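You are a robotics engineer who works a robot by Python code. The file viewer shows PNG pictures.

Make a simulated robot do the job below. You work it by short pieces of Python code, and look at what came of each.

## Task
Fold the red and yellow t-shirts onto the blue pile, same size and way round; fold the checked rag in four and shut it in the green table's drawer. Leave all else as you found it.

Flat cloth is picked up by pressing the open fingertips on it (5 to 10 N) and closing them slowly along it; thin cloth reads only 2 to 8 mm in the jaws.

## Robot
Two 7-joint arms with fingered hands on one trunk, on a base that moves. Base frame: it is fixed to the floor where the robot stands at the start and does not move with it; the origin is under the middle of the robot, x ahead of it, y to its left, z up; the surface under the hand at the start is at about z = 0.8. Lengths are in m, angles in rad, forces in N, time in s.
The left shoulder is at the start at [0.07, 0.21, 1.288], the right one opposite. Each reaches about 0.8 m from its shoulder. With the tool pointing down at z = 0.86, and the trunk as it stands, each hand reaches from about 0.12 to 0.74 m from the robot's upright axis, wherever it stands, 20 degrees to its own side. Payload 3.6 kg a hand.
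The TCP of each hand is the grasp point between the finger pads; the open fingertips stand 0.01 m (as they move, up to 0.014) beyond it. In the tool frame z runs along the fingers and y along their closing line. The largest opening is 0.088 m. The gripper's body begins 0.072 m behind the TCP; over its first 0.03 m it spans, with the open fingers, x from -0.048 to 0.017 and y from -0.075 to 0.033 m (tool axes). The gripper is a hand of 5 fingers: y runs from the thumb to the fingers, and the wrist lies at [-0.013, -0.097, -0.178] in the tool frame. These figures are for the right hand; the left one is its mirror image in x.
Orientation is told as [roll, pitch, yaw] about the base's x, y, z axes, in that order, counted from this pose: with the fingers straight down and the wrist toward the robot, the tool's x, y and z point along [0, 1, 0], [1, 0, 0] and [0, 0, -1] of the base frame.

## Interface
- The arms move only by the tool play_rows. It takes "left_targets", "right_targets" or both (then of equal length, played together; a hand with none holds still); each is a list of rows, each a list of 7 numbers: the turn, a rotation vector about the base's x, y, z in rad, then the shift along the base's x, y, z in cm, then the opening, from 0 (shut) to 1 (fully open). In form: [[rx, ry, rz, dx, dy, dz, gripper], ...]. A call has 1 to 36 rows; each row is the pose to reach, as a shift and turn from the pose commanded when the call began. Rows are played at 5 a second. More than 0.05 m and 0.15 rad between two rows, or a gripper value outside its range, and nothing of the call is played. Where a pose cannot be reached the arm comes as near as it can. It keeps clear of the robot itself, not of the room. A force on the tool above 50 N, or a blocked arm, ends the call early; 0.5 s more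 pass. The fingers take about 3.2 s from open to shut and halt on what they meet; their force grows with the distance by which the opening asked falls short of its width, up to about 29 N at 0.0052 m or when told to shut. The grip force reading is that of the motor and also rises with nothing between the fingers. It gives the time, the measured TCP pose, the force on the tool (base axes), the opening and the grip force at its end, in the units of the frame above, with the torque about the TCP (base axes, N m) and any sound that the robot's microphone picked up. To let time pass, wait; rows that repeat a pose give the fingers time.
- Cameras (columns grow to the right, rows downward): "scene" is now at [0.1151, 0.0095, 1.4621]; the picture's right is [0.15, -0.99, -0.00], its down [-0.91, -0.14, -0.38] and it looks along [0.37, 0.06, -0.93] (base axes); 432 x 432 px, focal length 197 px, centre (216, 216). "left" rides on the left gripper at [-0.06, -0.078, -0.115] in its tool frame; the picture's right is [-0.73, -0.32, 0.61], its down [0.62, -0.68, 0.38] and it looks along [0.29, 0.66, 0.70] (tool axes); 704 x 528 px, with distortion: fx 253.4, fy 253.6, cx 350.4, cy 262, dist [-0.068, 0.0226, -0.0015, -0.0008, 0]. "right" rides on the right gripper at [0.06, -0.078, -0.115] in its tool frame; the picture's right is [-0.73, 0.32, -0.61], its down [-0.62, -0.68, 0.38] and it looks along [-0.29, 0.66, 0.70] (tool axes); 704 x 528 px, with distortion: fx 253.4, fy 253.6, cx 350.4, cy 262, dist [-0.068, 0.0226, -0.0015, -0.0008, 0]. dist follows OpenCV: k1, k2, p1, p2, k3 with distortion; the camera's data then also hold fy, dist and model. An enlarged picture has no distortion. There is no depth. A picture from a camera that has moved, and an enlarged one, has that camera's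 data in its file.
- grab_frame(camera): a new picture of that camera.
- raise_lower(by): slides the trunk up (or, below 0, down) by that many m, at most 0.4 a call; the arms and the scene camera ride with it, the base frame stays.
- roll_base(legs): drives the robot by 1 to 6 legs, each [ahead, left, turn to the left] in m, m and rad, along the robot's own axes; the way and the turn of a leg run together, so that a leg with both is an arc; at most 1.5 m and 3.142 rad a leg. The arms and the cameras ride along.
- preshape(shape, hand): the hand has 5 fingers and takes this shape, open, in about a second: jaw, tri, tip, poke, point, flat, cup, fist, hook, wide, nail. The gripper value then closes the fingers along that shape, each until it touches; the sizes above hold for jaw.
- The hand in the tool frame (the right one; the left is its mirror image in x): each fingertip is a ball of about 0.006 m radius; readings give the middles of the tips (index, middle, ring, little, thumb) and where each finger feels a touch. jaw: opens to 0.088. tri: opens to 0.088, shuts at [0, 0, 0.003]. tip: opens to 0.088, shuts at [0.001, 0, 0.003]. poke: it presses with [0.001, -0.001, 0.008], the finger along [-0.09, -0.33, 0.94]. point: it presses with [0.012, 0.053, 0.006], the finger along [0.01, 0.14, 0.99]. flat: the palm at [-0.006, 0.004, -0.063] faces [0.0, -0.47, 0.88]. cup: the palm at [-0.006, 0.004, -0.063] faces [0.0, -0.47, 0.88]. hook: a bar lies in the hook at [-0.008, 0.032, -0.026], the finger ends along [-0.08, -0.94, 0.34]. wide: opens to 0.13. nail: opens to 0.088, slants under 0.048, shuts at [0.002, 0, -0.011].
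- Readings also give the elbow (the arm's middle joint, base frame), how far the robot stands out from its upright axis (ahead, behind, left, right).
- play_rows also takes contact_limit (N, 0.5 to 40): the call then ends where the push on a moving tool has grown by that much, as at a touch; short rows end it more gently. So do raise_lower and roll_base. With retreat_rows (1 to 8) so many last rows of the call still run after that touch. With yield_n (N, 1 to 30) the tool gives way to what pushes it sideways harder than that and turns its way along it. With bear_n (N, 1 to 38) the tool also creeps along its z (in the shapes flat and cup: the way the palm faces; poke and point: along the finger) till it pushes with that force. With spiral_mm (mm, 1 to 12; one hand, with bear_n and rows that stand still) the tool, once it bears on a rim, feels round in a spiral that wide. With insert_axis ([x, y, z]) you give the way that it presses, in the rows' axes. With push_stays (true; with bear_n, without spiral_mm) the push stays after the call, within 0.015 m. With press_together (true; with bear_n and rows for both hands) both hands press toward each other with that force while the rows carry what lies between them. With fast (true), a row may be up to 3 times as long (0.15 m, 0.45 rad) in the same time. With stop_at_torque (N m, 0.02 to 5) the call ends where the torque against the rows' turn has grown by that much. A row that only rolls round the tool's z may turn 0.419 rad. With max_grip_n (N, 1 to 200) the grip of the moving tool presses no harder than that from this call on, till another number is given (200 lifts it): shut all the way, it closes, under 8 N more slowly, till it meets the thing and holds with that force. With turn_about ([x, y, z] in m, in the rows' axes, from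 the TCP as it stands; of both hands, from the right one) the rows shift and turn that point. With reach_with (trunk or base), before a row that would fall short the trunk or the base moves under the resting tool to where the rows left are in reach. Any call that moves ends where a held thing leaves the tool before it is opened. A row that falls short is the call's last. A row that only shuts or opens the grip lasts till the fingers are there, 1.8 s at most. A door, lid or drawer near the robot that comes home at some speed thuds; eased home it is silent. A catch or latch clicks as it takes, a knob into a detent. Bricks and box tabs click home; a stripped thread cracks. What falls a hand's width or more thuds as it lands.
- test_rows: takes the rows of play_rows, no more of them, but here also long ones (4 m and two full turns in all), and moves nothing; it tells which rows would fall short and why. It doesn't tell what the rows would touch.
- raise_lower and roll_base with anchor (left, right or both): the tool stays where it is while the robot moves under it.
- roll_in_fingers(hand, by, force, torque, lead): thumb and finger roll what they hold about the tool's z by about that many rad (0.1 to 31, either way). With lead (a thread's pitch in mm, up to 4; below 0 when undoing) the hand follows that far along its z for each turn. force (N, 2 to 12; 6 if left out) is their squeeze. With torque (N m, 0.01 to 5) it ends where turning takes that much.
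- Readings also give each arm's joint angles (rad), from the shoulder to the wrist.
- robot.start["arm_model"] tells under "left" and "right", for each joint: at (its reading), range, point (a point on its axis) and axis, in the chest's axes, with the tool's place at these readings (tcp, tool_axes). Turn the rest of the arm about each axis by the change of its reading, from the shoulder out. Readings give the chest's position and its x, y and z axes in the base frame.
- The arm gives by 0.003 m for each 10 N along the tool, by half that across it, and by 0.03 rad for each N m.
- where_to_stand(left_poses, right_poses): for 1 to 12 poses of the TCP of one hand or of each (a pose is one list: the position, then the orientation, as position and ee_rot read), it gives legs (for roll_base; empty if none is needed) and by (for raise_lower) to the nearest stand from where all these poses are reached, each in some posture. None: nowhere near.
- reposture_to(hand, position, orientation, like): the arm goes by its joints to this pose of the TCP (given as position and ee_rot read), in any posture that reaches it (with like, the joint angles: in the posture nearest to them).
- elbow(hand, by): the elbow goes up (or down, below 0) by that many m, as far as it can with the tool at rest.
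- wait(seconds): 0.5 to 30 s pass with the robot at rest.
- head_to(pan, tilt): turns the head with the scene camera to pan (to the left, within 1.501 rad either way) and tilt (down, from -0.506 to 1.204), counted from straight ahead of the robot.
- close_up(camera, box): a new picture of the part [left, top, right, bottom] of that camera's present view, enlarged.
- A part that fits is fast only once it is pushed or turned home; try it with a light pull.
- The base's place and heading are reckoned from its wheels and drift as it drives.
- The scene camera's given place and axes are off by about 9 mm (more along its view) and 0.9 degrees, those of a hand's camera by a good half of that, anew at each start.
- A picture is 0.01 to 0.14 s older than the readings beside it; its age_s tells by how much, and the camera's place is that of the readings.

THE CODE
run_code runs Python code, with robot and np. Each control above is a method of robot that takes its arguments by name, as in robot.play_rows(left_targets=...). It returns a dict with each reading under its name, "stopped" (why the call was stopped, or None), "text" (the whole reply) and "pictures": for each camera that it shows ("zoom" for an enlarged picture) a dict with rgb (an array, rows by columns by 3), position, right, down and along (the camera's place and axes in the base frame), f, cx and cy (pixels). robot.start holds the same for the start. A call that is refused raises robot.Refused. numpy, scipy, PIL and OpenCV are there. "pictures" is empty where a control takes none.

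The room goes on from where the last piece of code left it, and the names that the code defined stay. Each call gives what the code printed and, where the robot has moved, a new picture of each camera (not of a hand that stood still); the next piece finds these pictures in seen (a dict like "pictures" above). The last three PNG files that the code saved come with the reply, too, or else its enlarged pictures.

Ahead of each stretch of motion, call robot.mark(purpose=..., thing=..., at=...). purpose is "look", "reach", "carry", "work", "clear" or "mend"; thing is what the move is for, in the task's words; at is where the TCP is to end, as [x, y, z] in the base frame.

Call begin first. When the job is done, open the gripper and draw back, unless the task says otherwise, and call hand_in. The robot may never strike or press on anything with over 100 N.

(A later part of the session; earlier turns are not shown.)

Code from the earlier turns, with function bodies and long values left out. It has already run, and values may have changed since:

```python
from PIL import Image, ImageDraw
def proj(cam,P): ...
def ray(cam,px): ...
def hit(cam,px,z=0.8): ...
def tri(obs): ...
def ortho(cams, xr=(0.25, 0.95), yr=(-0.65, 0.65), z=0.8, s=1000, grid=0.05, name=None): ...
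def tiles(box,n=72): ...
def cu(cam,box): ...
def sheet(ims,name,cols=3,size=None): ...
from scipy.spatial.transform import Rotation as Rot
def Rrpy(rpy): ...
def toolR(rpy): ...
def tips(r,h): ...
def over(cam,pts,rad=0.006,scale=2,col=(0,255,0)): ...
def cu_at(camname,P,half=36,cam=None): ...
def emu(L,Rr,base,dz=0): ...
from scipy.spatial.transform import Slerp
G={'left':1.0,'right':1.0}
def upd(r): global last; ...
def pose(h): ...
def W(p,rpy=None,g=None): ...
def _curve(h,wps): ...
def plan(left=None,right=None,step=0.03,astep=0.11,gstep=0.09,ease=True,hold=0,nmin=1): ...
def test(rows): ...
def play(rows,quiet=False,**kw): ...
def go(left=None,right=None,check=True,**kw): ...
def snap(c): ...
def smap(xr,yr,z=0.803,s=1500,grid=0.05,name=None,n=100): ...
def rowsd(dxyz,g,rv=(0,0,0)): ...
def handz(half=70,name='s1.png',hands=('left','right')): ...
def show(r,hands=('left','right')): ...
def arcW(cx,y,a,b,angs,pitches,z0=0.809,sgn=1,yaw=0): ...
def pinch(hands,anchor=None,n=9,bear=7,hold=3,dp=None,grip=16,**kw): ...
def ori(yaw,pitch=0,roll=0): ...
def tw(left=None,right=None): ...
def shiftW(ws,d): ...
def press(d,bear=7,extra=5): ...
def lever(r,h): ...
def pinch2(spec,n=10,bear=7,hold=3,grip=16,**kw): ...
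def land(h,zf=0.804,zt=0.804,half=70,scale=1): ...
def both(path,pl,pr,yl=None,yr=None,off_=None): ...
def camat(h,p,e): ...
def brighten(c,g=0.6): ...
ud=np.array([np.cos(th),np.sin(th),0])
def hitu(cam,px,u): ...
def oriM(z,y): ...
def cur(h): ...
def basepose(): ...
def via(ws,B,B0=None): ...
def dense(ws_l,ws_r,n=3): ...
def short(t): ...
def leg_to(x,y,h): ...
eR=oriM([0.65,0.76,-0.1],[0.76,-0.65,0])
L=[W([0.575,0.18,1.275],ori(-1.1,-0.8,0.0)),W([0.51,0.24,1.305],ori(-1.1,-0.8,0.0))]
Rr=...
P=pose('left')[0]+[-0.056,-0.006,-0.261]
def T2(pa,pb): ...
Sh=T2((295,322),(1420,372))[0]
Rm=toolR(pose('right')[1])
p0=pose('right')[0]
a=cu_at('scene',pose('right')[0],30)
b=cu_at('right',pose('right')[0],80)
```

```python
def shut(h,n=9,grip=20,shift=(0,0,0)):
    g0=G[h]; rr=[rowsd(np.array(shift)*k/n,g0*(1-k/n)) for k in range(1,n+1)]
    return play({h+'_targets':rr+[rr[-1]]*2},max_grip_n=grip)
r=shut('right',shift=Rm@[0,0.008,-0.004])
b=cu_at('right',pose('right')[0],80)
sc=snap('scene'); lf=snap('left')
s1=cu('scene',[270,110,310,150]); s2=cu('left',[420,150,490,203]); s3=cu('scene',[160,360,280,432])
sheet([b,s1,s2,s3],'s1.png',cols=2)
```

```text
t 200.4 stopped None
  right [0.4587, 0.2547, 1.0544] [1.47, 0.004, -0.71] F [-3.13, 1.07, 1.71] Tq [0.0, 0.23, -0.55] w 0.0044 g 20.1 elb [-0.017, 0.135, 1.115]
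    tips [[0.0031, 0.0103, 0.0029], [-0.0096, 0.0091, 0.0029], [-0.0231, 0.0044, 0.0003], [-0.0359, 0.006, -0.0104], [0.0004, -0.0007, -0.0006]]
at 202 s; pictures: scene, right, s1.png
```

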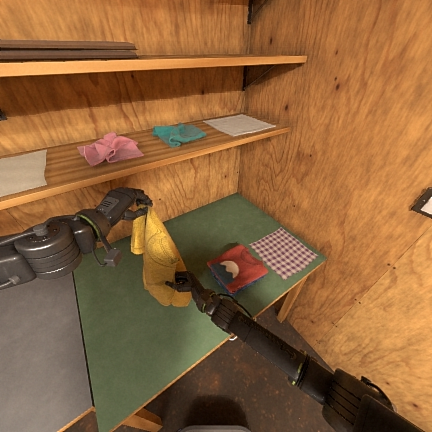

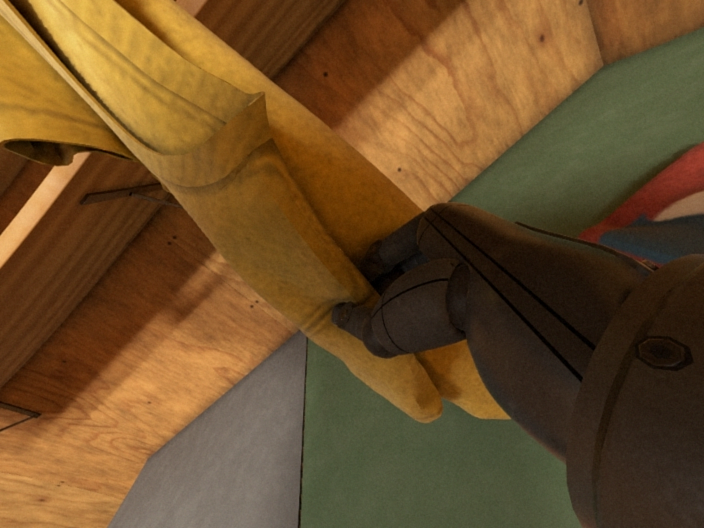

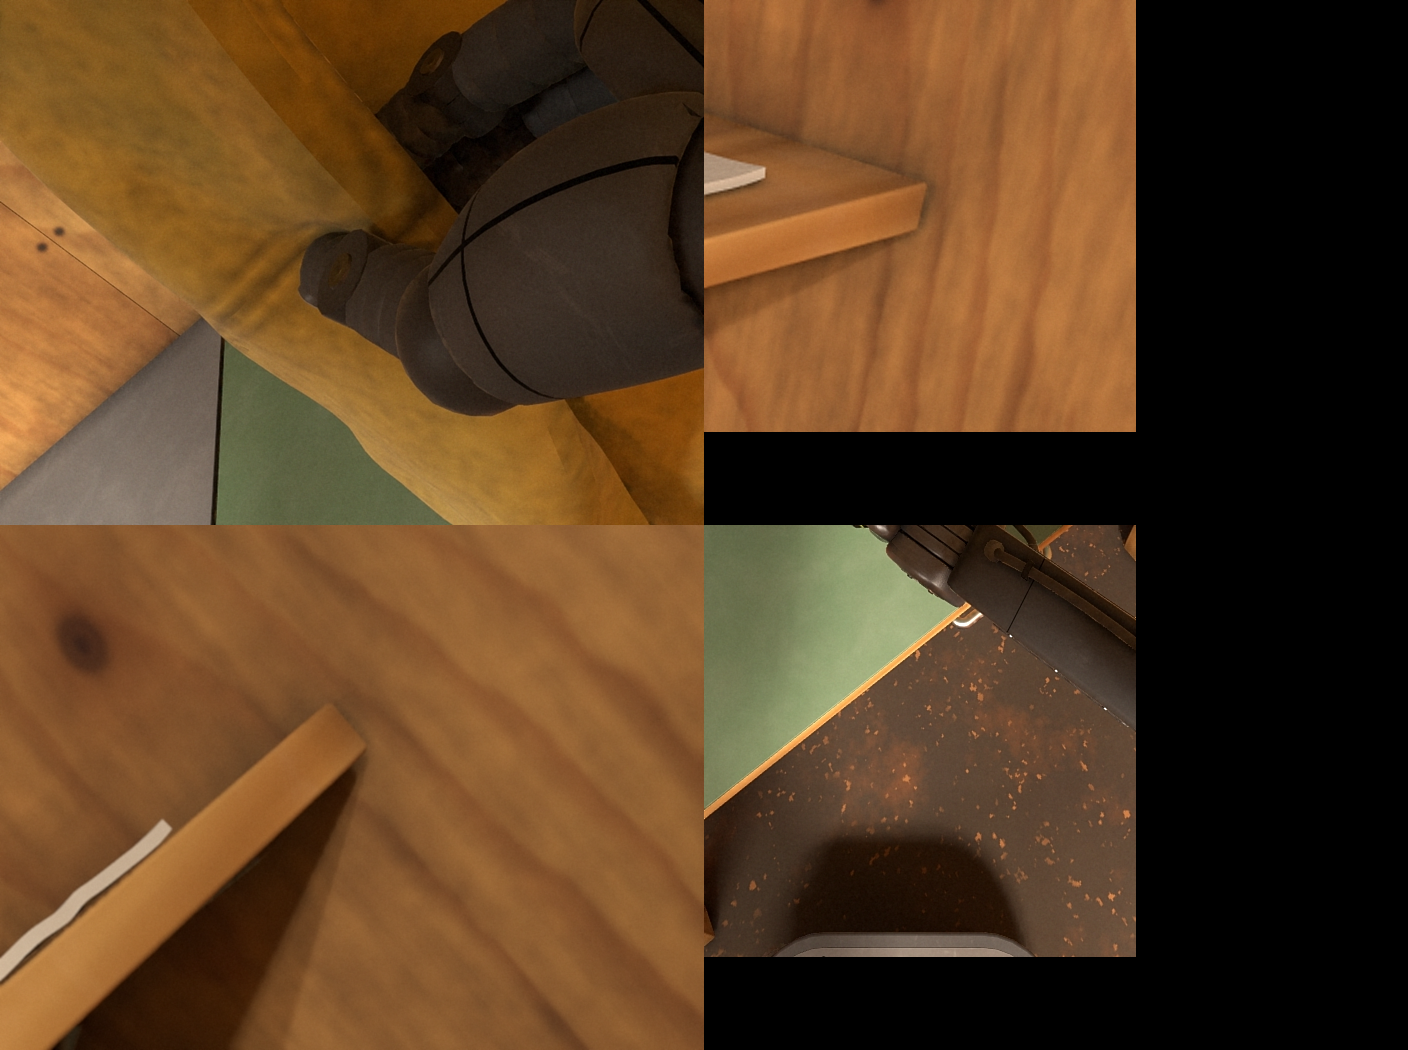

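```python
P,e=tri([(s1,(919-704,227)),(s2,(366,746-525))]); print('shelf lower corner',P,e,P@ud)
B0=basepose()
for px in[(900-704,932-525),(775-704,956-525),(1035-704,956-525)]:
    for z in(0.15,0.25):
        Q=hit(s3,px,z); print(z,Rot.from_euler('z',-B0[2]).apply(Q-[B0[0],B0[1],0])[:2].round(3),end=' ')
print(); print('leg foot',hit(sc,(160,425),0))
KL=[W([0.60,0.19,1.27],ori(-1.1,-0.9,0.0)),W([0.675,0.10,1.21],ori(-1.15,-1.0,0.0)),W([0.685,0.17,1.14],ori(-1.2,-0.9,0.0)),W([0.70,0.285,1.05],ori(-1.2,-0.75,0.0)),W([0.712,0.40,0.95],ori(-1.2,-0.6,0.0)),W([0.72,0.52,0.835],ori(-1.2,-0.5,0.0))]
KR=[W([0.405,0.16,1.14],ori(-0.7,-0.3,1.0)),W([0.425,0.105,1.21],ori(-0.7,-0.5,0.7)),W([0.435,0.18,1.14],ori(-0.7,-0.5,0.6)),W([0.45,0.297,1.05],ori(-0.7,-0.45,0.5)),W([0.462,0.413,0.95],ori(-0.7,-0.4,0.45)),W([0.47,0.535,0.835],ori(-0.7,-0.35,0.4))]
print('here',short(tw(KL[:4],KR[:4])))
for B in [(0.0,0.45,-0.7,1.25),(0.0,0.45,-0.7,1.18),(0.06,0.40,-0.45,1.25),(0.08,0.36,-0.35,1.25),(0.1,0.33,-0.2,1.25)]:
    print(B,short(tw(via(KL[3:],B),via(KR[3:],B))))
```

```text
shelf lower corner [ 0.61748412 -0.52010673  1.3135375 ] [0.003029032434627974, 0.00302903243462801] 0.6649527195158039
0.15 [0.228 0.008] 0.25 [0.222 0.008] 0.15 [0.205 0.181] 0.25 [0.201 0.169] 0.15 [ 0.205 -0.179] 0.25 [ 0.201 -0.167] 
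leg foot [0.37864554 0.54030232 0.        ]
here every row is in reach
(0.0, 0.45, -0.7, 1.25) right hand would fall short: row 2, 3 (row 2: the arm would meet the robot's body; short by 0.026 m and 0.017 rad
(0.0, 0.45, -0.7, 1.18) right hand would fall short: row 2, 3 (row 2: the arm would meet the robot's body; short by 0.04 m and 0.017 rad
(0.06, 0.4, -0.45, 1.25) right hand would fall short: row 2, 3 (row 2: the arm would meet the robot's body; short by 0.048 m and 0.017 rad
(0.08, 0.36, -0.35, 1.25) right hand would fall short: row 1, 2, 3 (row 1: the arm would meet the robot's body; short by 0.009 m and 0.052 rad
(0.1, 0.33, -0.2, 1.25) right hand would fall short: row 1, 2, 3 (row 1: the arm would meet the robot's body; short by 0.034 m and 0.192 rad
at 202 s; pictures: scene
```

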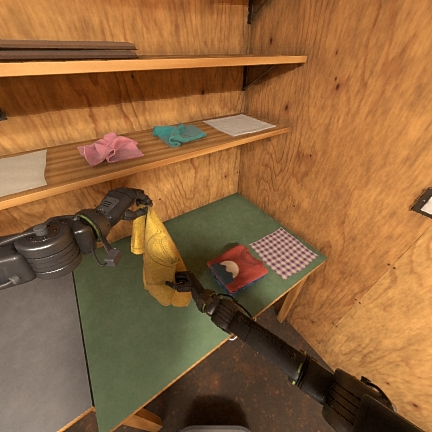

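```python
def KRv(y,p,ro): return [W([0.45,0.297,1.05],ori(y,-0.45,0.5)),W([0.462,0.413,0.95],ori(y,(p-0.45)/2,(ro+0.5)/2)),W([0.47,0.535,0.835],ori(y,p,ro))]
for B in [(0.0,0.45,-0.7,1.25),(0.0,0.45,-0.7,1.3),(0.03,0.55,-0.7,1.25),(0.04,0.55,-0.5,1.25),(0.05,0.62,-0.7,1.28),(0.04,0.48,-0.35,1.25)]:
  for v in[(-0.7,-0.35,0.4),(-0.3,-0.3,0.5),(0.0,-0.2,0.4)]:
    print(B,v,short(tw(via(KL[3:],B),via(KRv(*v),B)))[:170])
```

```text
(0.0, 0.45, -0.7, 1.25) (-0.7, -0.35, 0.4) right hand would fall short: row 2, 3 (row 2: the arm would meet the robot's body; short by 0.026 m and 0.017 rad
(0.0, 0.45, -0.7, 1.25) (-0.3, -0.3, 0.5) right hand would fall short: row 3 (row 3: the arm would meet the robot's body; short by 0.063 m and 0.035 rad
(0.0, 0.45, -0.7, 1.25) (0.0, -0.2, 0.4) right hand would fall short: row 3 (row 3: the arm would meet the robot's body; short by 0.053 m and 0.035 rad
(0.0, 0.45, -0.7, 1.3) (-0.7, -0.35, 0.4) left hand would fall short: row 3 (row 3: the arm is stretched; short by 0.013 m and 0.0 rad | right hand would fall short: row 3 (row 3: the arm would meet the robot's b
(0.0, 0.45, -0.7, 1.3) (-0.3, -0.3, 0.5) left hand would fall short: row 3 (row 3: the arm is stretched; short by 0.013 m and 0.0 rad | right hand would fall short: row 3 (row 3: the arm would meet the robot's b
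(0.0, 0.45, -0.7, 1.3) (0.0, -0.2, 0.4) left hand would fall short: row 3 (row 3: the arm is stretched; short by 0.013 m and 0.0 rad | right hand would fall short: row 3 (row 3: the arm would meet the robot's b
(0.03, 0.55, -0.7, 1.25) (-0.7, -0.35, 0.4) right hand would fall short: row 3 (row 3: the arm would meet the robot's body; short by 0.032 m and 0.017 rad
(0.03, 0.55, -0.7, 1.25) (-0.3, -0.3, 0.5) every row is in reach
(0.03, 0.55, -0.7, 1.25) (0.0, -0.2, 0.4) every row is in reach
(0.04, 0.55, -0.5, 1.25) (-0.7, -0.35, 0.4) right hand would fall short: row 3 (row 3: the arm would meet the robot's body; short by 0.005 m and 0.0 rad
(0.04, 0.55, -0.5, 1.25) (-0.3, -0.3, 0.5) every row is in reach
(0.04, 0.55, -0.5, 1.25) (0.0, -0.2, 0.4) every row is in reach
(0.05, 0.62, -0.7, 1.28) (-0.7, -0.35, 0.4) every row is in reach
(0.05, 0.62, -0.7, 1.28) (-0.3, -0.3, 0.5) every row is in reach
(0.05, 0.62, -0.7, 1.28) (0.0, -0.2, 0.4) every row is in reach
(0.04, 0.48, -0.35, 1.25) (-0.7, -0.35, 0.4) right hand would fall short: row 3 (row 3: the arm would meet the robot's body; short by 0.053 m and 0.017 rad
(0.04, 0.48, -0.35, 1.25) (-0.3, -0.3, 0.5) every row is in reach
(0.04, 0.48, -0.35, 1.25) (0.0, -0.2, 0.4) every row is in reach
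at 202 s; pictures: scene
```

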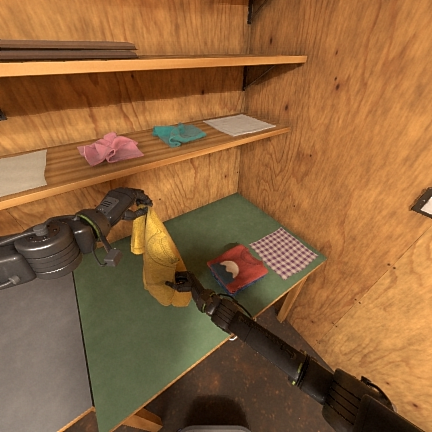

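```python
robot.mark(purpose='carry',thing='yellow t-shirt',at=[0.47,0.535,0.835])
L=[W([0.55,0.235,1.29],ori(-1.1,-0.82,0.0)),W([0.60,0.18,1.255],ori(-1.15,-0.88,0.0))]
Rr=[W([0.41,0.175,1.11],ori(-0.75,-0.15,1.1)),W([0.357,0.145,1.245],ori(-0.8,-0.5,0.65))]
r=go(L,Rr,step=0.018,hold=2)
a=cu('scene',[100,160,300,360]); Image.fromarray(a['rgb']).resize((1080,1080),Image.LANCZOS).save('s1.png')
```

```text
t 205.5 stopped None
  left [0.5992, 0.1798, 1.2545] [-0.004, -0.881, -1.141] F [-0.63, 1.62, 2.47] Tq [0.34, 0.09, 0.02] w 0.0041 g 20.4 elb [0.48, 0.651, 1.354]
    tips [[-0.0057, 0.0114, 0.0048], [0.0089, 0.008, 0.0021], [0.0233, 0.0041, 0.0005], [0.036, 0.0055, -0.0098], [-0.0033, -0.0006, -0.0007]]
  right [0.357, 0.1442, 1.245] [0.651, -0.496, -0.799] F [-0.97, -0.55, -0.02] Tq [0.1, -0.02, -0.04] w 0.0014 g 20.3 elb [-0.049, -0.004, 1.221]
    tips [[0.0091, 0.0063, 0.003], [-0.0096, 0.0091, 0.0029], [-0.0229, 0.0023, 0.0004], [-0.0363, 0.0038, -0.0102], [-0.0012, 0.0021, -0.0002]]
at 206 s; pictures: scene, right, left, s1.png
```

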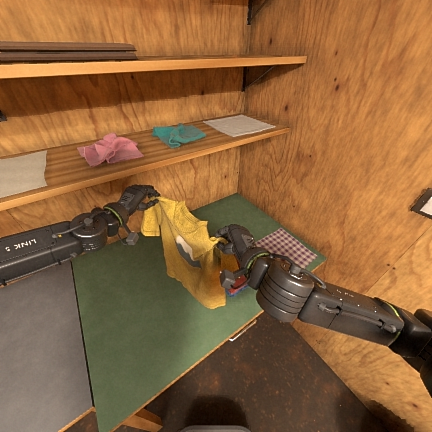

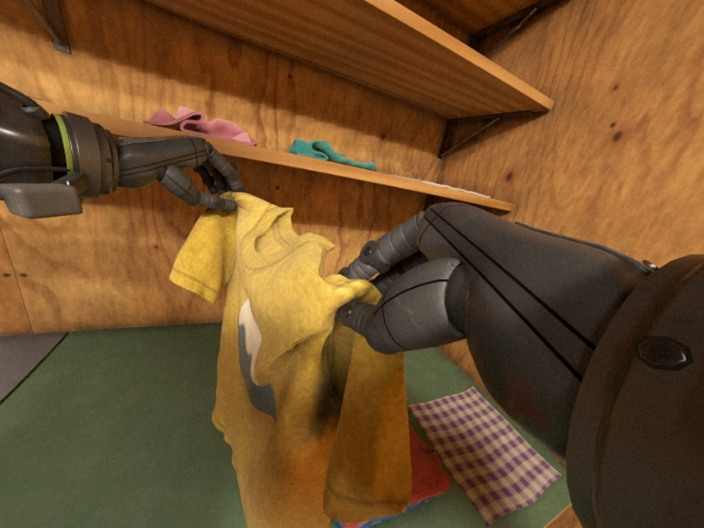

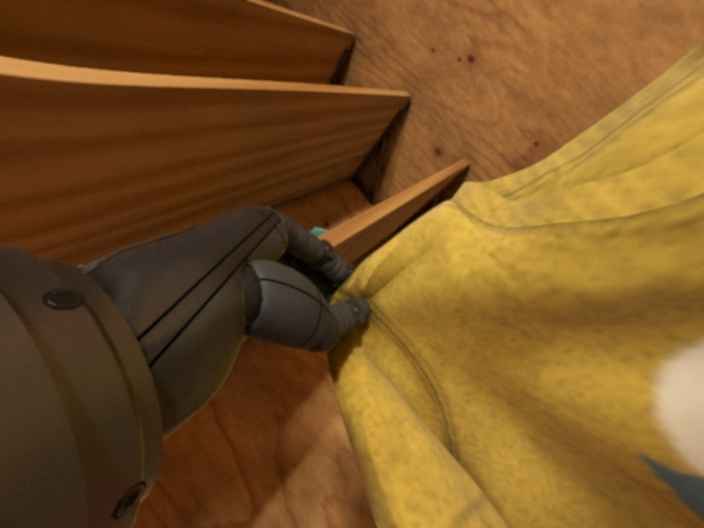

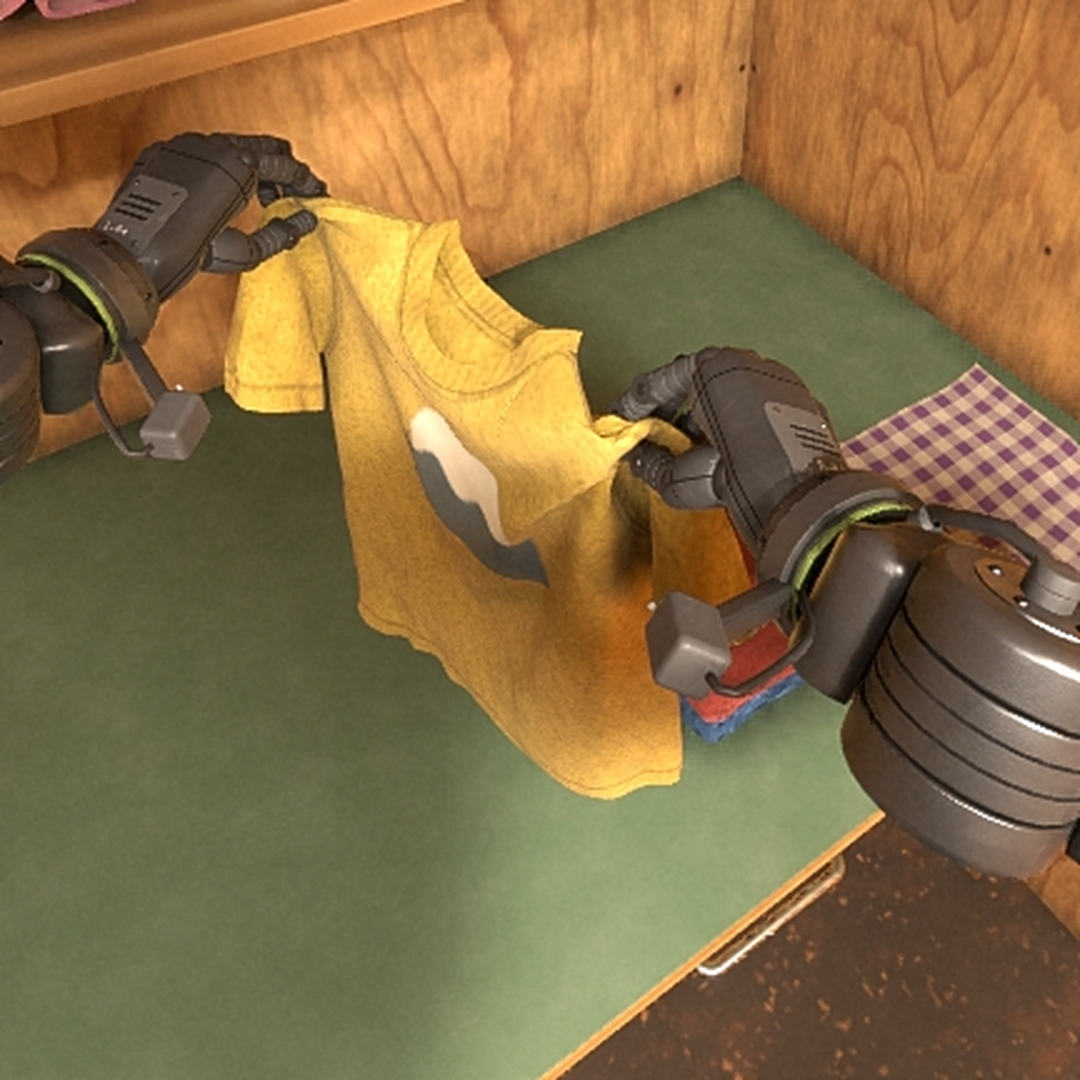

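```python
KL=[W([0.672,0.118,1.212],ori(-1.15,-1.0,0.0)),W([0.684,0.175,1.14],ori(-1.2,-0.9,0.0)),W([0.698,0.29,1.05],ori(-1.2,-0.75,0.0))]
KR=[W([0.427,0.125,1.21],ori(-0.8,-0.5,0.62)),W([0.439,0.185,1.14],ori(-0.75,-0.5,0.56)),W([0.453,0.302,1.05],ori(-0.6,-0.45,0.5))]
r=go(KL,KR,step=0.018)
a=cu('scene',[70,200,290,420]); Image.fromarray(a['rgb']).resize((1080,1080),Image.LANCZOS).save('s1.png')
```

```text
t 211.6 stopped None
  left [0.698, 0.2898, 1.05] [0.002, -0.749, -1.203] F [-0.7, 1.0, 1.7] Tq [0.17, 0.02, 0.04] w 0.0041 g 19.8 elb [0.387, 0.617, 1.168]
    tips [[-0.0057, 0.0114, 0.0048], [0.0089, 0.008, 0.0021], [0.0233, 0.0041, 0.0005], [0.036, 0.0055, -0.0098], [-0.0033, -0.0006, -0.0007]]
  right [0.4532, 0.302, 1.0497] [0.504, -0.452, -0.6] F [-0.8, -0.9, 0.0] Tq [0.12, -0.05, 0.01] w 0.0014 g 20.1 elb [0.038, 0.129, 1.14]
    tips [[0.0016, 0.006, 0.0032], [-0.0102, 0.0106, 0.0037], [-0.0229, 0.0023, 0.0004], [-0.0363, 0.0038, -0.0102], [-0.004, 0.0023, -0.0005]]
at 212 s; pictures: scene, right, left, s1.png
```

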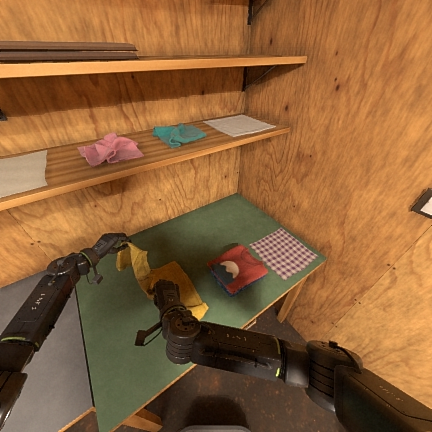

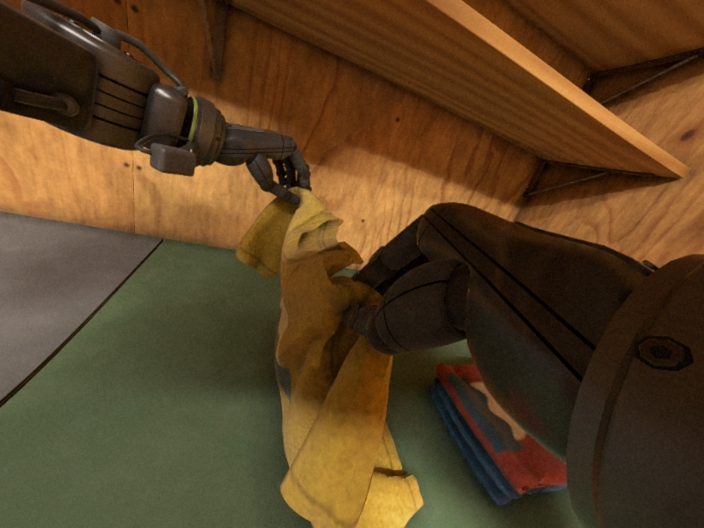

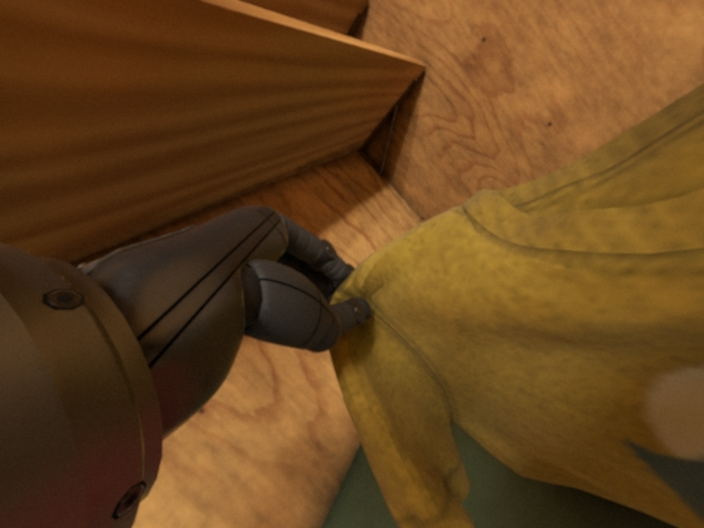

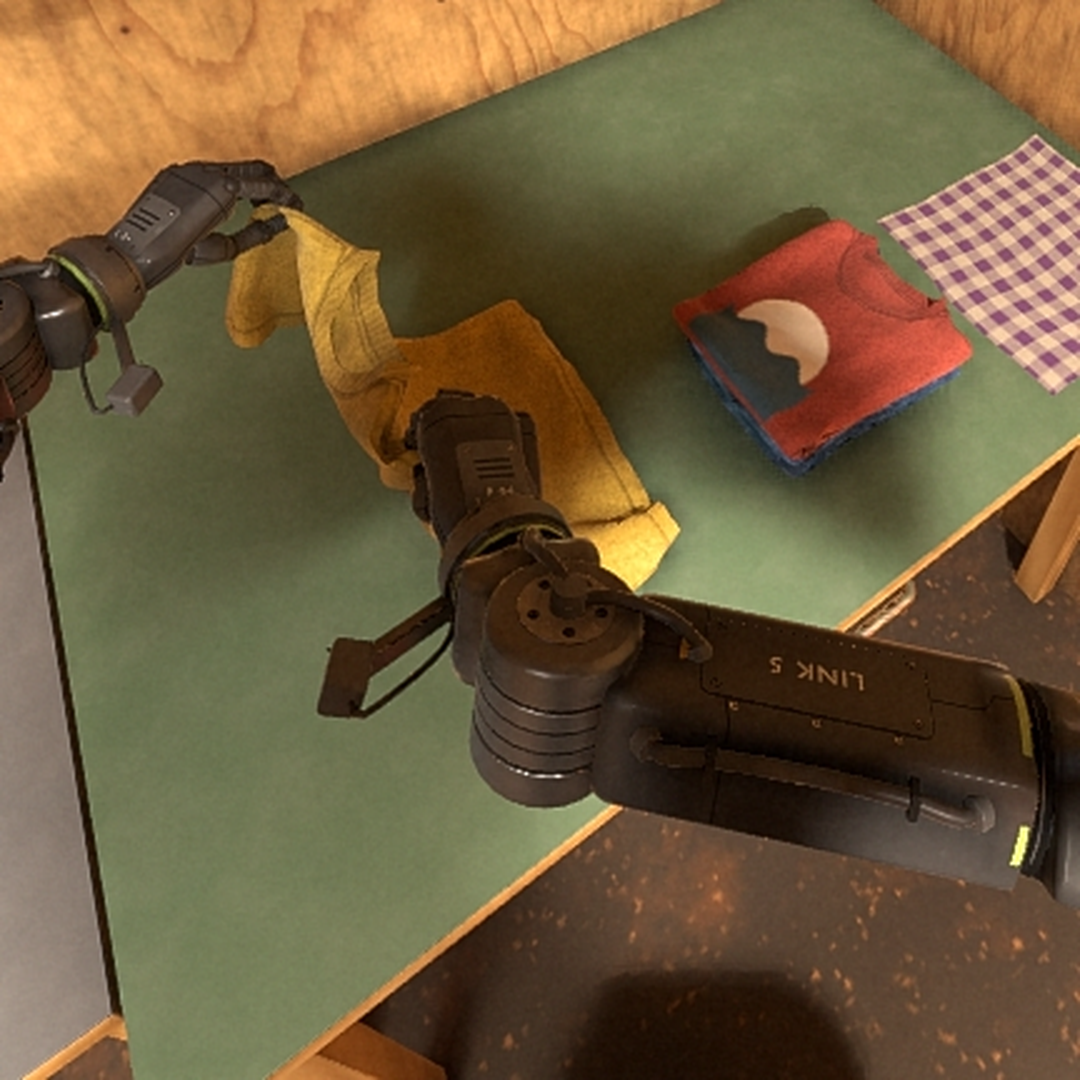

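```python
r=upd(robot.roll_base(legs=[leg_to(0.04,0.48,-0.35)],anchor='both')); show(r); print(r['robot x, y, heading'])
r=upd(robot.raise_lower(by=-0.145,anchor='both')); show(r)
r=upd(robot.head_to(pan=0.1,tilt=1.0))
smap((0.28,0.9),(-0.05,0.65),s=1400,name='o1.png');
```

```text
t 216.2 stopped None
  left [0.6995, 0.2941, 1.0503] [-0.003, -0.751, -1.197] F [-0.5, 0.7, 1.2] Tq [0.14, 0.05, 0.01] w 0.0041 g 19.8 elb [0.394, 0.626, 1.178]
    tips [[-0.0057, 0.0114, 0.0048], [0.0089, 0.008, 0.0021], [0.0233, 0.0041, 0.0005], [0.036, 0.0055, -0.0098], [-0.0033, -0.0006, -0.0007]]
  right [0.4544, 0.3049, 1.0502] [0.501, -0.45, -0.59] F [0.2, -0.4, 0.1] Tq [0.07, 0.06, -0.03] w 0.0014 g 20.2 elb [0.092, 0.079, 1.152]
    tips [[0.0016, 0.006, 0.0032], [-0.0102, 0.0106, 0.0037], [-0.0229, 0.0023, 0.0004], [-0.0363, 0.0038, -0.0102], [-0.004, 0.0023, -0.0005]]
[0.0381, 0.4787, -0.345]
t 219.2 stopped None
  left [0.699, 0.2944, 1.0508] [-0.003, -0.751, -1.197] F [-0.2, 0.1, 1.4] Tq [0.2, 0.06, 0.01] w 0.0041 g 20.1 elb [0.434, 0.685, 1.082]
    tips [[-0.0057, 0.0114, 0.0048], [0.0089, 0.008, 0.0021], [0.0233, 0.0041, 0.0005], [0.036, 0.0055, -0.0098], [-0.0033, -0.0006, -0.0007]]
  right [0.4544, 0.305, 1.0505] [0.501, -0.448, -0.588] F [0.6, -0.5, 0.2] Tq [0.11, 0.06, -0.01] w 0.0014 g 19.8 elb [0.096, 0.156, 0.967]
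    tips [[0.0016, 0.006, 0.0032], [-0.0102, 0.0106, 0.0037], [-0.0229, 0.0023, 0.0004], [-0.0363, 0.0038, -0.0102], [-0.004, 0.0023, -0.0005]]
at 221 s; pictures: scene, left, o1.png
```

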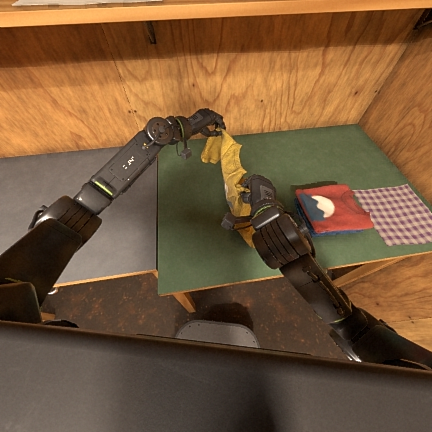

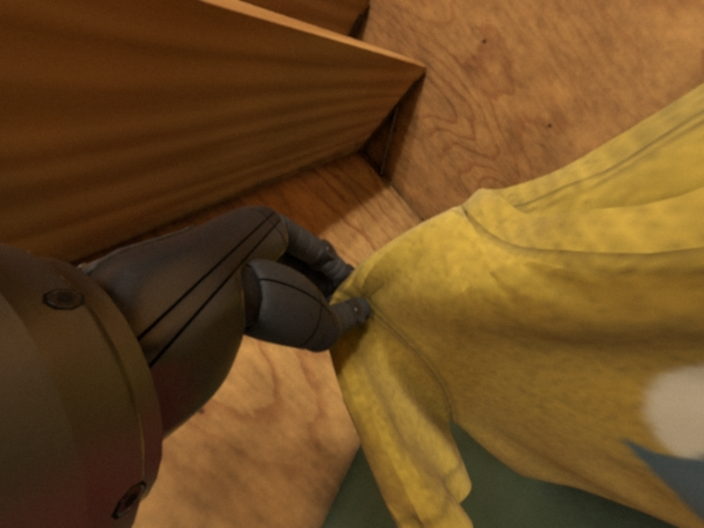

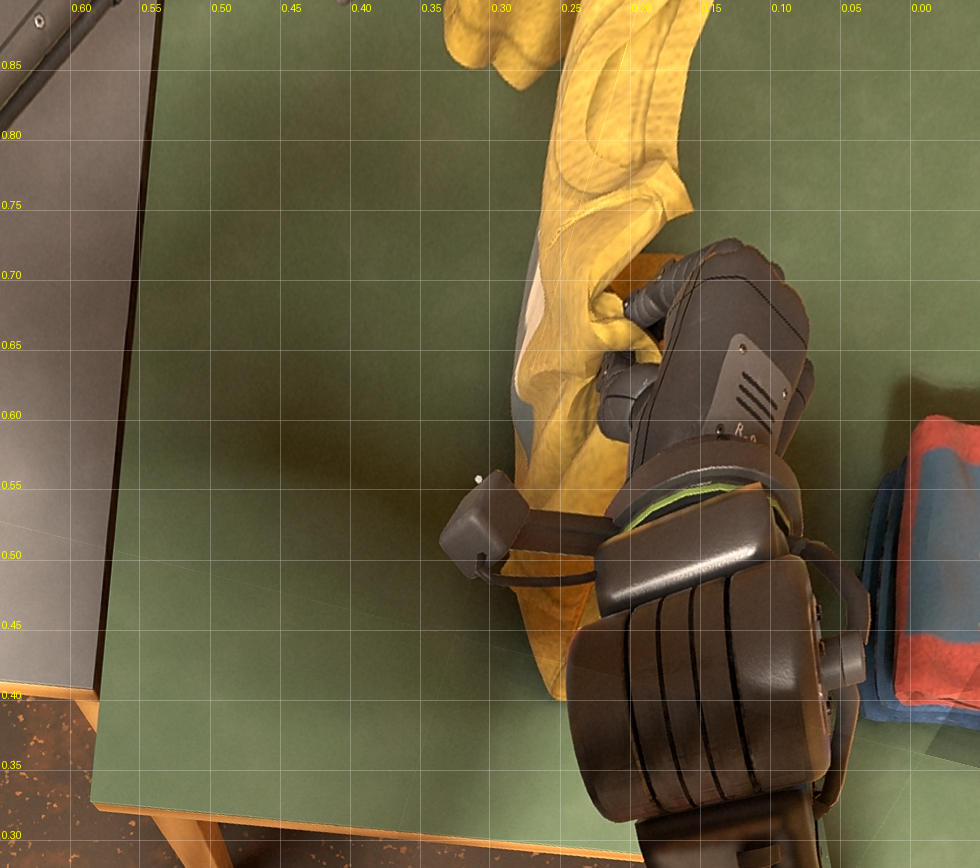

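```python
print('hem',hit(a,(513/2.5,300/2.5),0.803),hit(a,(680/2.5,530/2.5),0.803))
KL=[W([0.712,0.41,0.955],ori(-1.2,-0.62,0.0)),W([0.724,0.53,0.842],ori(-1.2,-0.5,0.0))]
KR=[W([0.465,0.424,0.955],ori(-0.42,-0.38,0.5)),W([0.474,0.545,0.842],ori(-0.3,-0.3,0.48))]
r=go(KL,KR,step=0.018,hold=1)
smap((0.28,0.9),(-0.0,0.68),s=1400,name='o1.png');
```

```text
hem [0.70575037 0.12568064 0.803     ] [0.41488527 0.14108875 0.803     ]
t 225.1 stopped None
  left [0.7242, 0.5306, 0.8418] [0.002, -0.501, -1.203] F [-0.6, -0.3, 1.4] Tq [0.17, 0.01, 0.07] w 0.0041 g 20.8 elb [0.4, 0.737, 1.053]
    tips [[-0.0057, 0.0114, 0.0048], [0.0089, 0.008, 0.0021], [0.0233, 0.0041, 0.0005], [0.036, 0.0055, -0.0098], [-0.0033, -0.0006, -0.0007]]
  right [0.4736, 0.5456, 0.8414] [0.482, -0.304, -0.304] F [-0.6, -0.5, 0.2] Tq [0.04, -0.03, -0.09] w 0.0014 g 19.8 elb [0.135, 0.263, 0.959]
    tips [[0.0016, 0.006, 0.0032], [-0.0102, 0.0106, 0.0037], [-0.0229, 0.0023, 0.0004], [-0.0363, 0.0038, -0.0102], [-0.004, 0.0023, -0.0005]]
at 225 s; pictures: scene, right, left, o1.png
```

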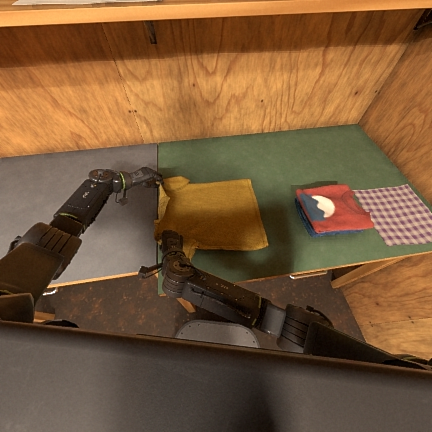

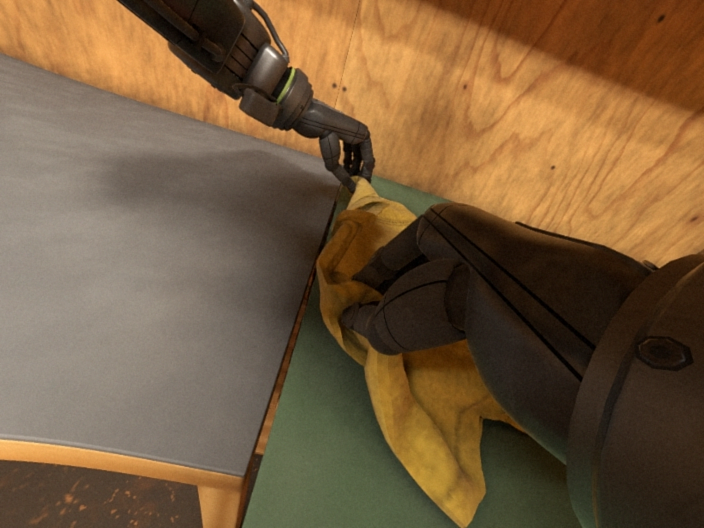

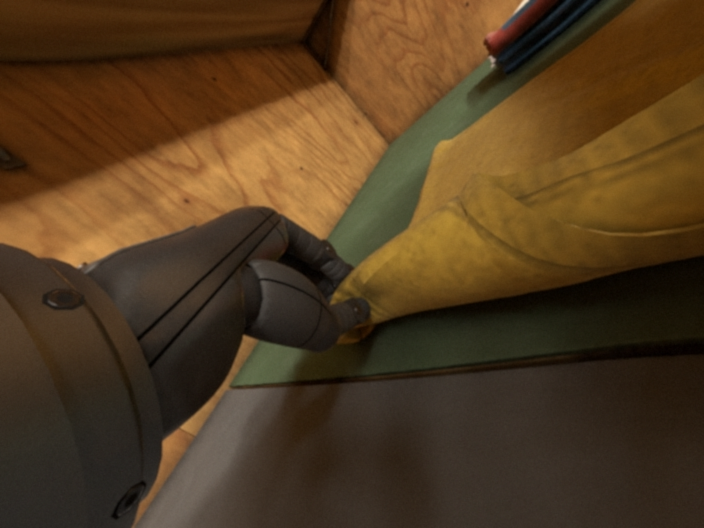

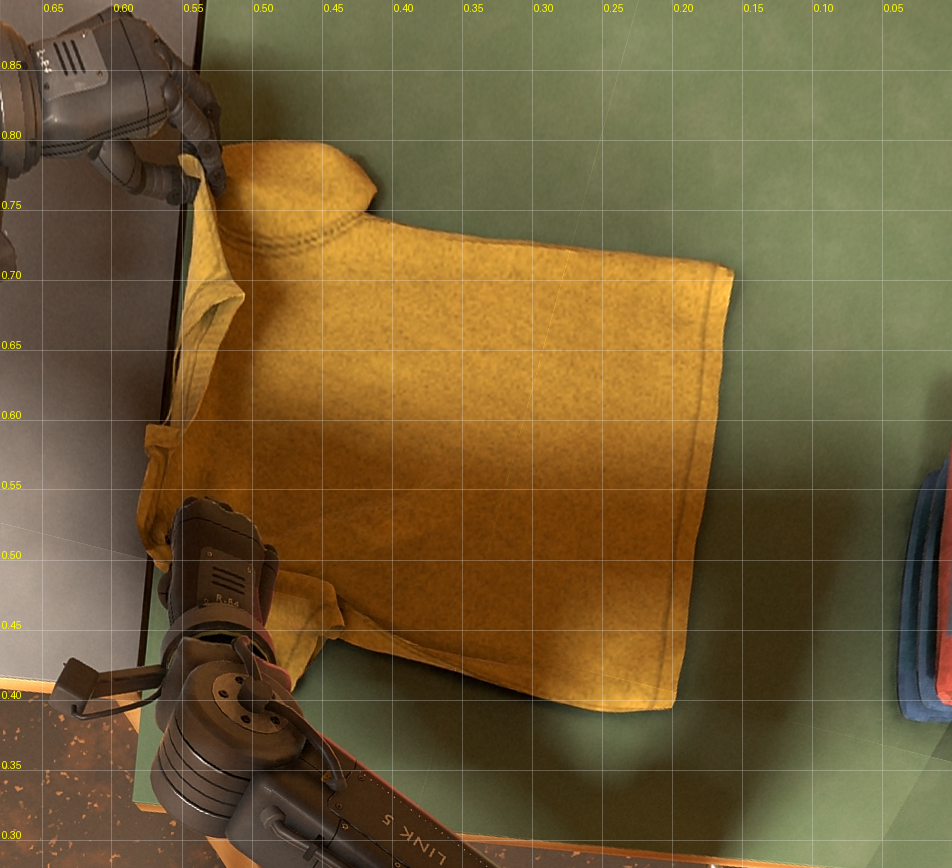

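```python
robot.mark(purpose='clear',thing='yellow t-shirt',at=[0.47,0.56,0.89])
L=[W([0.724,0.534,0.832],ori(-1.3,-0.55,0),0.0),W([0.724,0.537,0.833],ori(-1.3,-0.55,0),0.18),W([0.725,0.55,0.837],ori(-1.3,-0.45,0),0.35),W([0.725,0.58,0.845],ori(-1.25,-0.35,0),0.42),W([0.71,0.585,0.895],ori(-1.0,-0.25,0),0.5)]
for yw in(-0.9,-0.7,-0.5,-0.3):
    Rr=[W([0.472,0.548,0.832],ori((yw-0.3)/2,-0.32,0.4),0.0),W([0.472,0.55,0.833],ori(yw,-0.32,0.4),0.18),W([0.472,0.556,0.837],ori(yw,-0.3,0.42),0.35),W([0.47,0.57,0.845],ori(yw,-0.3,0.45),0.45),W([0.455,0.56,0.895],ori(yw/2,-0.2,0.35),0.5)]
    t=test(plan(L,Rr,step=0.013,gstep=0.05,astep=0.08)); print(yw,short(t))
    if t.startswith('every'): break
```

```text
-0.9 right hand would fall short: row 5, 6, 7, 8, 9, 10, 11, 12, 13, 14, 15, 16, 17, 18, 19, 20, 21 (row 5: the arm would meet the robot's body; short by 0.001 m and 0.105 rad
-0.7 right hand would fall short: row 5, 6, 7, 8, 9, 10, 11, 12, 13, 14, 15, 16, 17, 18, 19 (row 5: the arm would meet the robot's body; short by 0.0 m and 0.052 rad
-0.5 every row is in reach
at 225 s; pictures: scene
```

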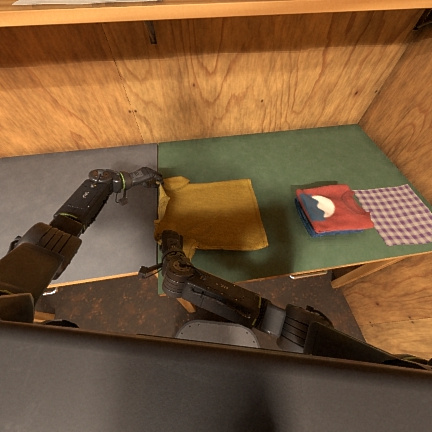

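```python
r=go(L,Rr,step=0.013,gstep=0.05,astep=0.08)
smap((0.28,0.9),(0.05,0.72),s=1400,name='o1.png');
```

```text
t 230.2 stopped None
  left [0.7098, 0.5849, 0.8945] [-0.005, -0.253, -0.997] F [0.1, 0.4, 0.4] Tq [-0.01, 0.02, -0.03] w 0.0439 g 0.2 elb [0.381, 0.827, 1.096]
    tips [[-0.0049, 0.0278, 0.002], [0.0098, 0.028, 0.0028], [0.0228, 0.0275, -0.0001], [0.0355, 0.0292, -0.0103], [0.0005, -0.0276, 0.002]]
  right [0.4557, 0.5606, 0.8949] [0.346, -0.195, -0.248] F [-0.2, -0.2, -0.8] Tq [0.07, -0.07, -0.07] w 0.0432 g 0.2 elb [0.212, 0.249, 0.999]
    tips [[0.0047, 0.0282, 0.0026], [-0.0089, 0.0278, 0.0034], [-0.0231, 0.028, -0.0003], [-0.0364, 0.03, -0.0104], [-0.0005, -0.0283, 0.0026]]
at 230 s; pictures: scene, right, left, o1.png
```

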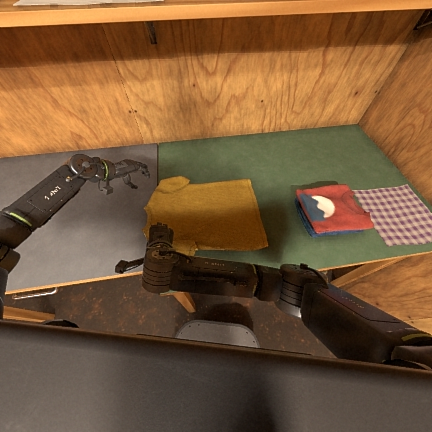

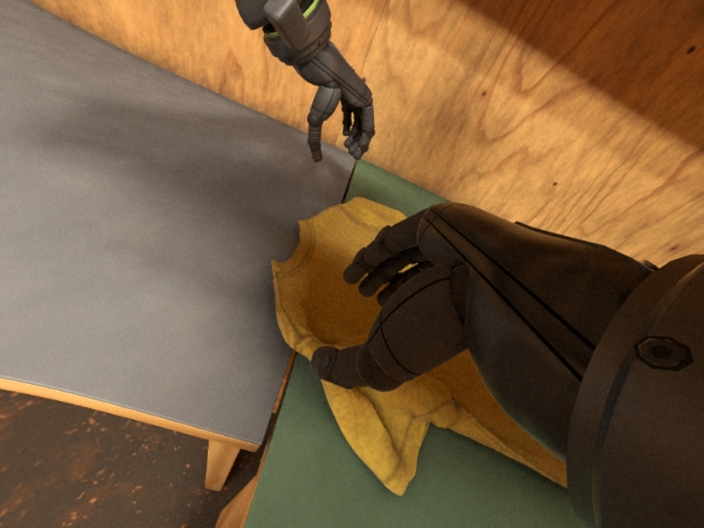

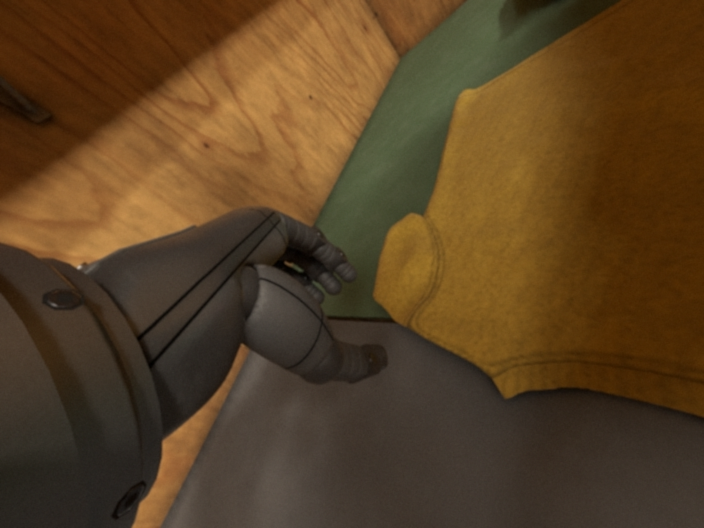

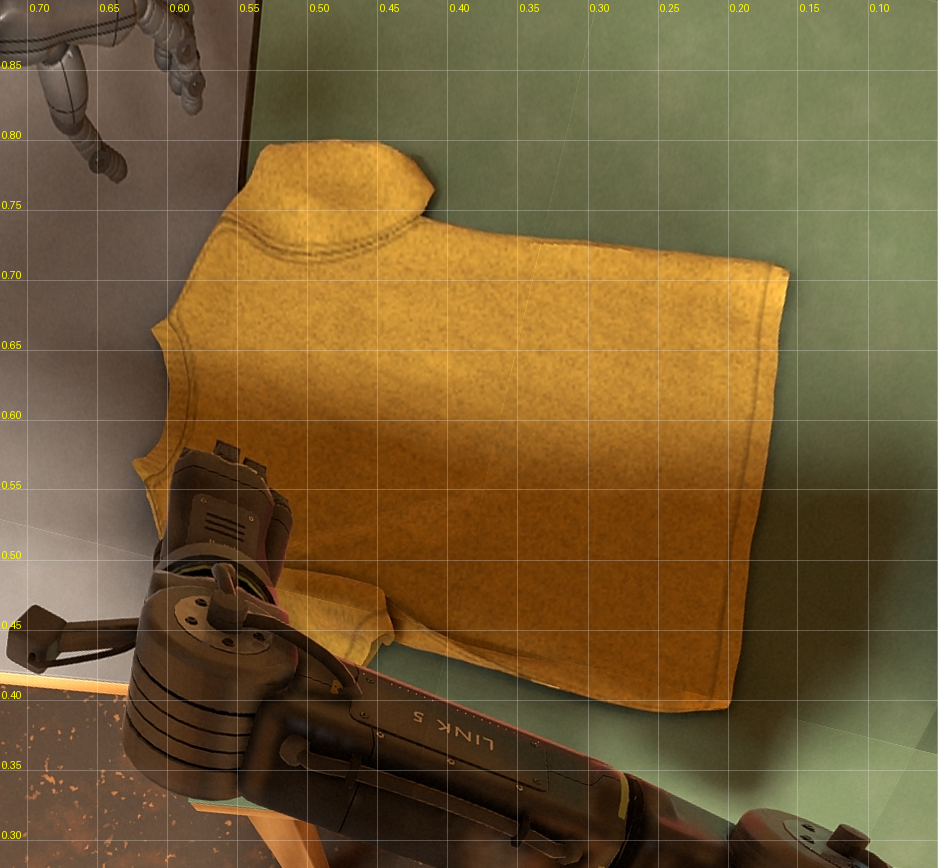

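```python
robot.mark(purpose='reach',thing='yellow t-shirt',at=[0.555,0.215,0.812])
r=upd(robot.roll_base(legs=[leg_to(0.15,0.24,-0.1)])); show(r); print(r['robot x, y, heading'],r['chest position'])
r=go(left=[W([0.78,0.42,0.87],ori(-0.15,-0.05),0.45)],right=[W([0.555,0.218,0.85],ori(-0.15,0.0),0.9)],step=0.03,astep=0.1,hold=1)
smap((0.33,0.9),(0.0,0.68),s=1400,name='o1.png');
```

```text
t 232.6 stopped None
  left [0.7737, 0.5088, 0.8946] [-0.003, -0.251, -0.747] F [0.0, 0.8, 0.9] Tq [-0.02, 0.06, -0.07] w 0.0439 g 0.1 elb [0.395, 0.663, 1.096]
    tips [[-0.0049, 0.0278, 0.002], [0.0098, 0.028, 0.0028], [0.0228, 0.0275, -0.0001], [0.0355, 0.0292, -0.0103], [0.0, -0.0285, 0.0028]]
  right [0.5332, 0.4223, 0.8954] [0.346, -0.195, 0.0] F [-0.1, -0.6, 0.2] Tq [0.05, 0.03, -0.03] w 0.0432 g 0.0 elb [0.374, 0.0609, 0.999]
    tips [[0.0047, 0.0282, 0.0026], [-0.0089, 0.0278, 0.0034], [-0.0231, 0.028, -0.0003], [-0.0364, 0.03, -0.0104], [-0.0005, -0.0283, 0.0026]]
[0.1515, 0.244, -0.095] [0.1552, 0.2441, 1.2518]
Traceback (most recent call last):
  File "code90", line 4, in <module>
    r=go(left=[W([0.78,0.42,0.87],ori(-0.15,-0.05),0.45)],right=[W([0.555,0.218,0.85],ori(-0.15,0.0),0.9)],step=0.03,astep=0.1,hold=1)
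  File "code7", line 69, in go
    if not t.startswith('every row is in reach'): raise RuntimeError(t)
                                                  ^^^^^^^^^^^^^^^^^^^^^
RuntimeError: left hand would fall short: row 8, 9, 10 (row 8: joint 5, 7 at its end (1 is at the shoulder); short by 0.006 m and 0.035 rad; another posture of the arm reaches the last pose; with reach_with the robot looks for a place from which the rows are in reach)
at 233 s; pictures: scene, right, left
```

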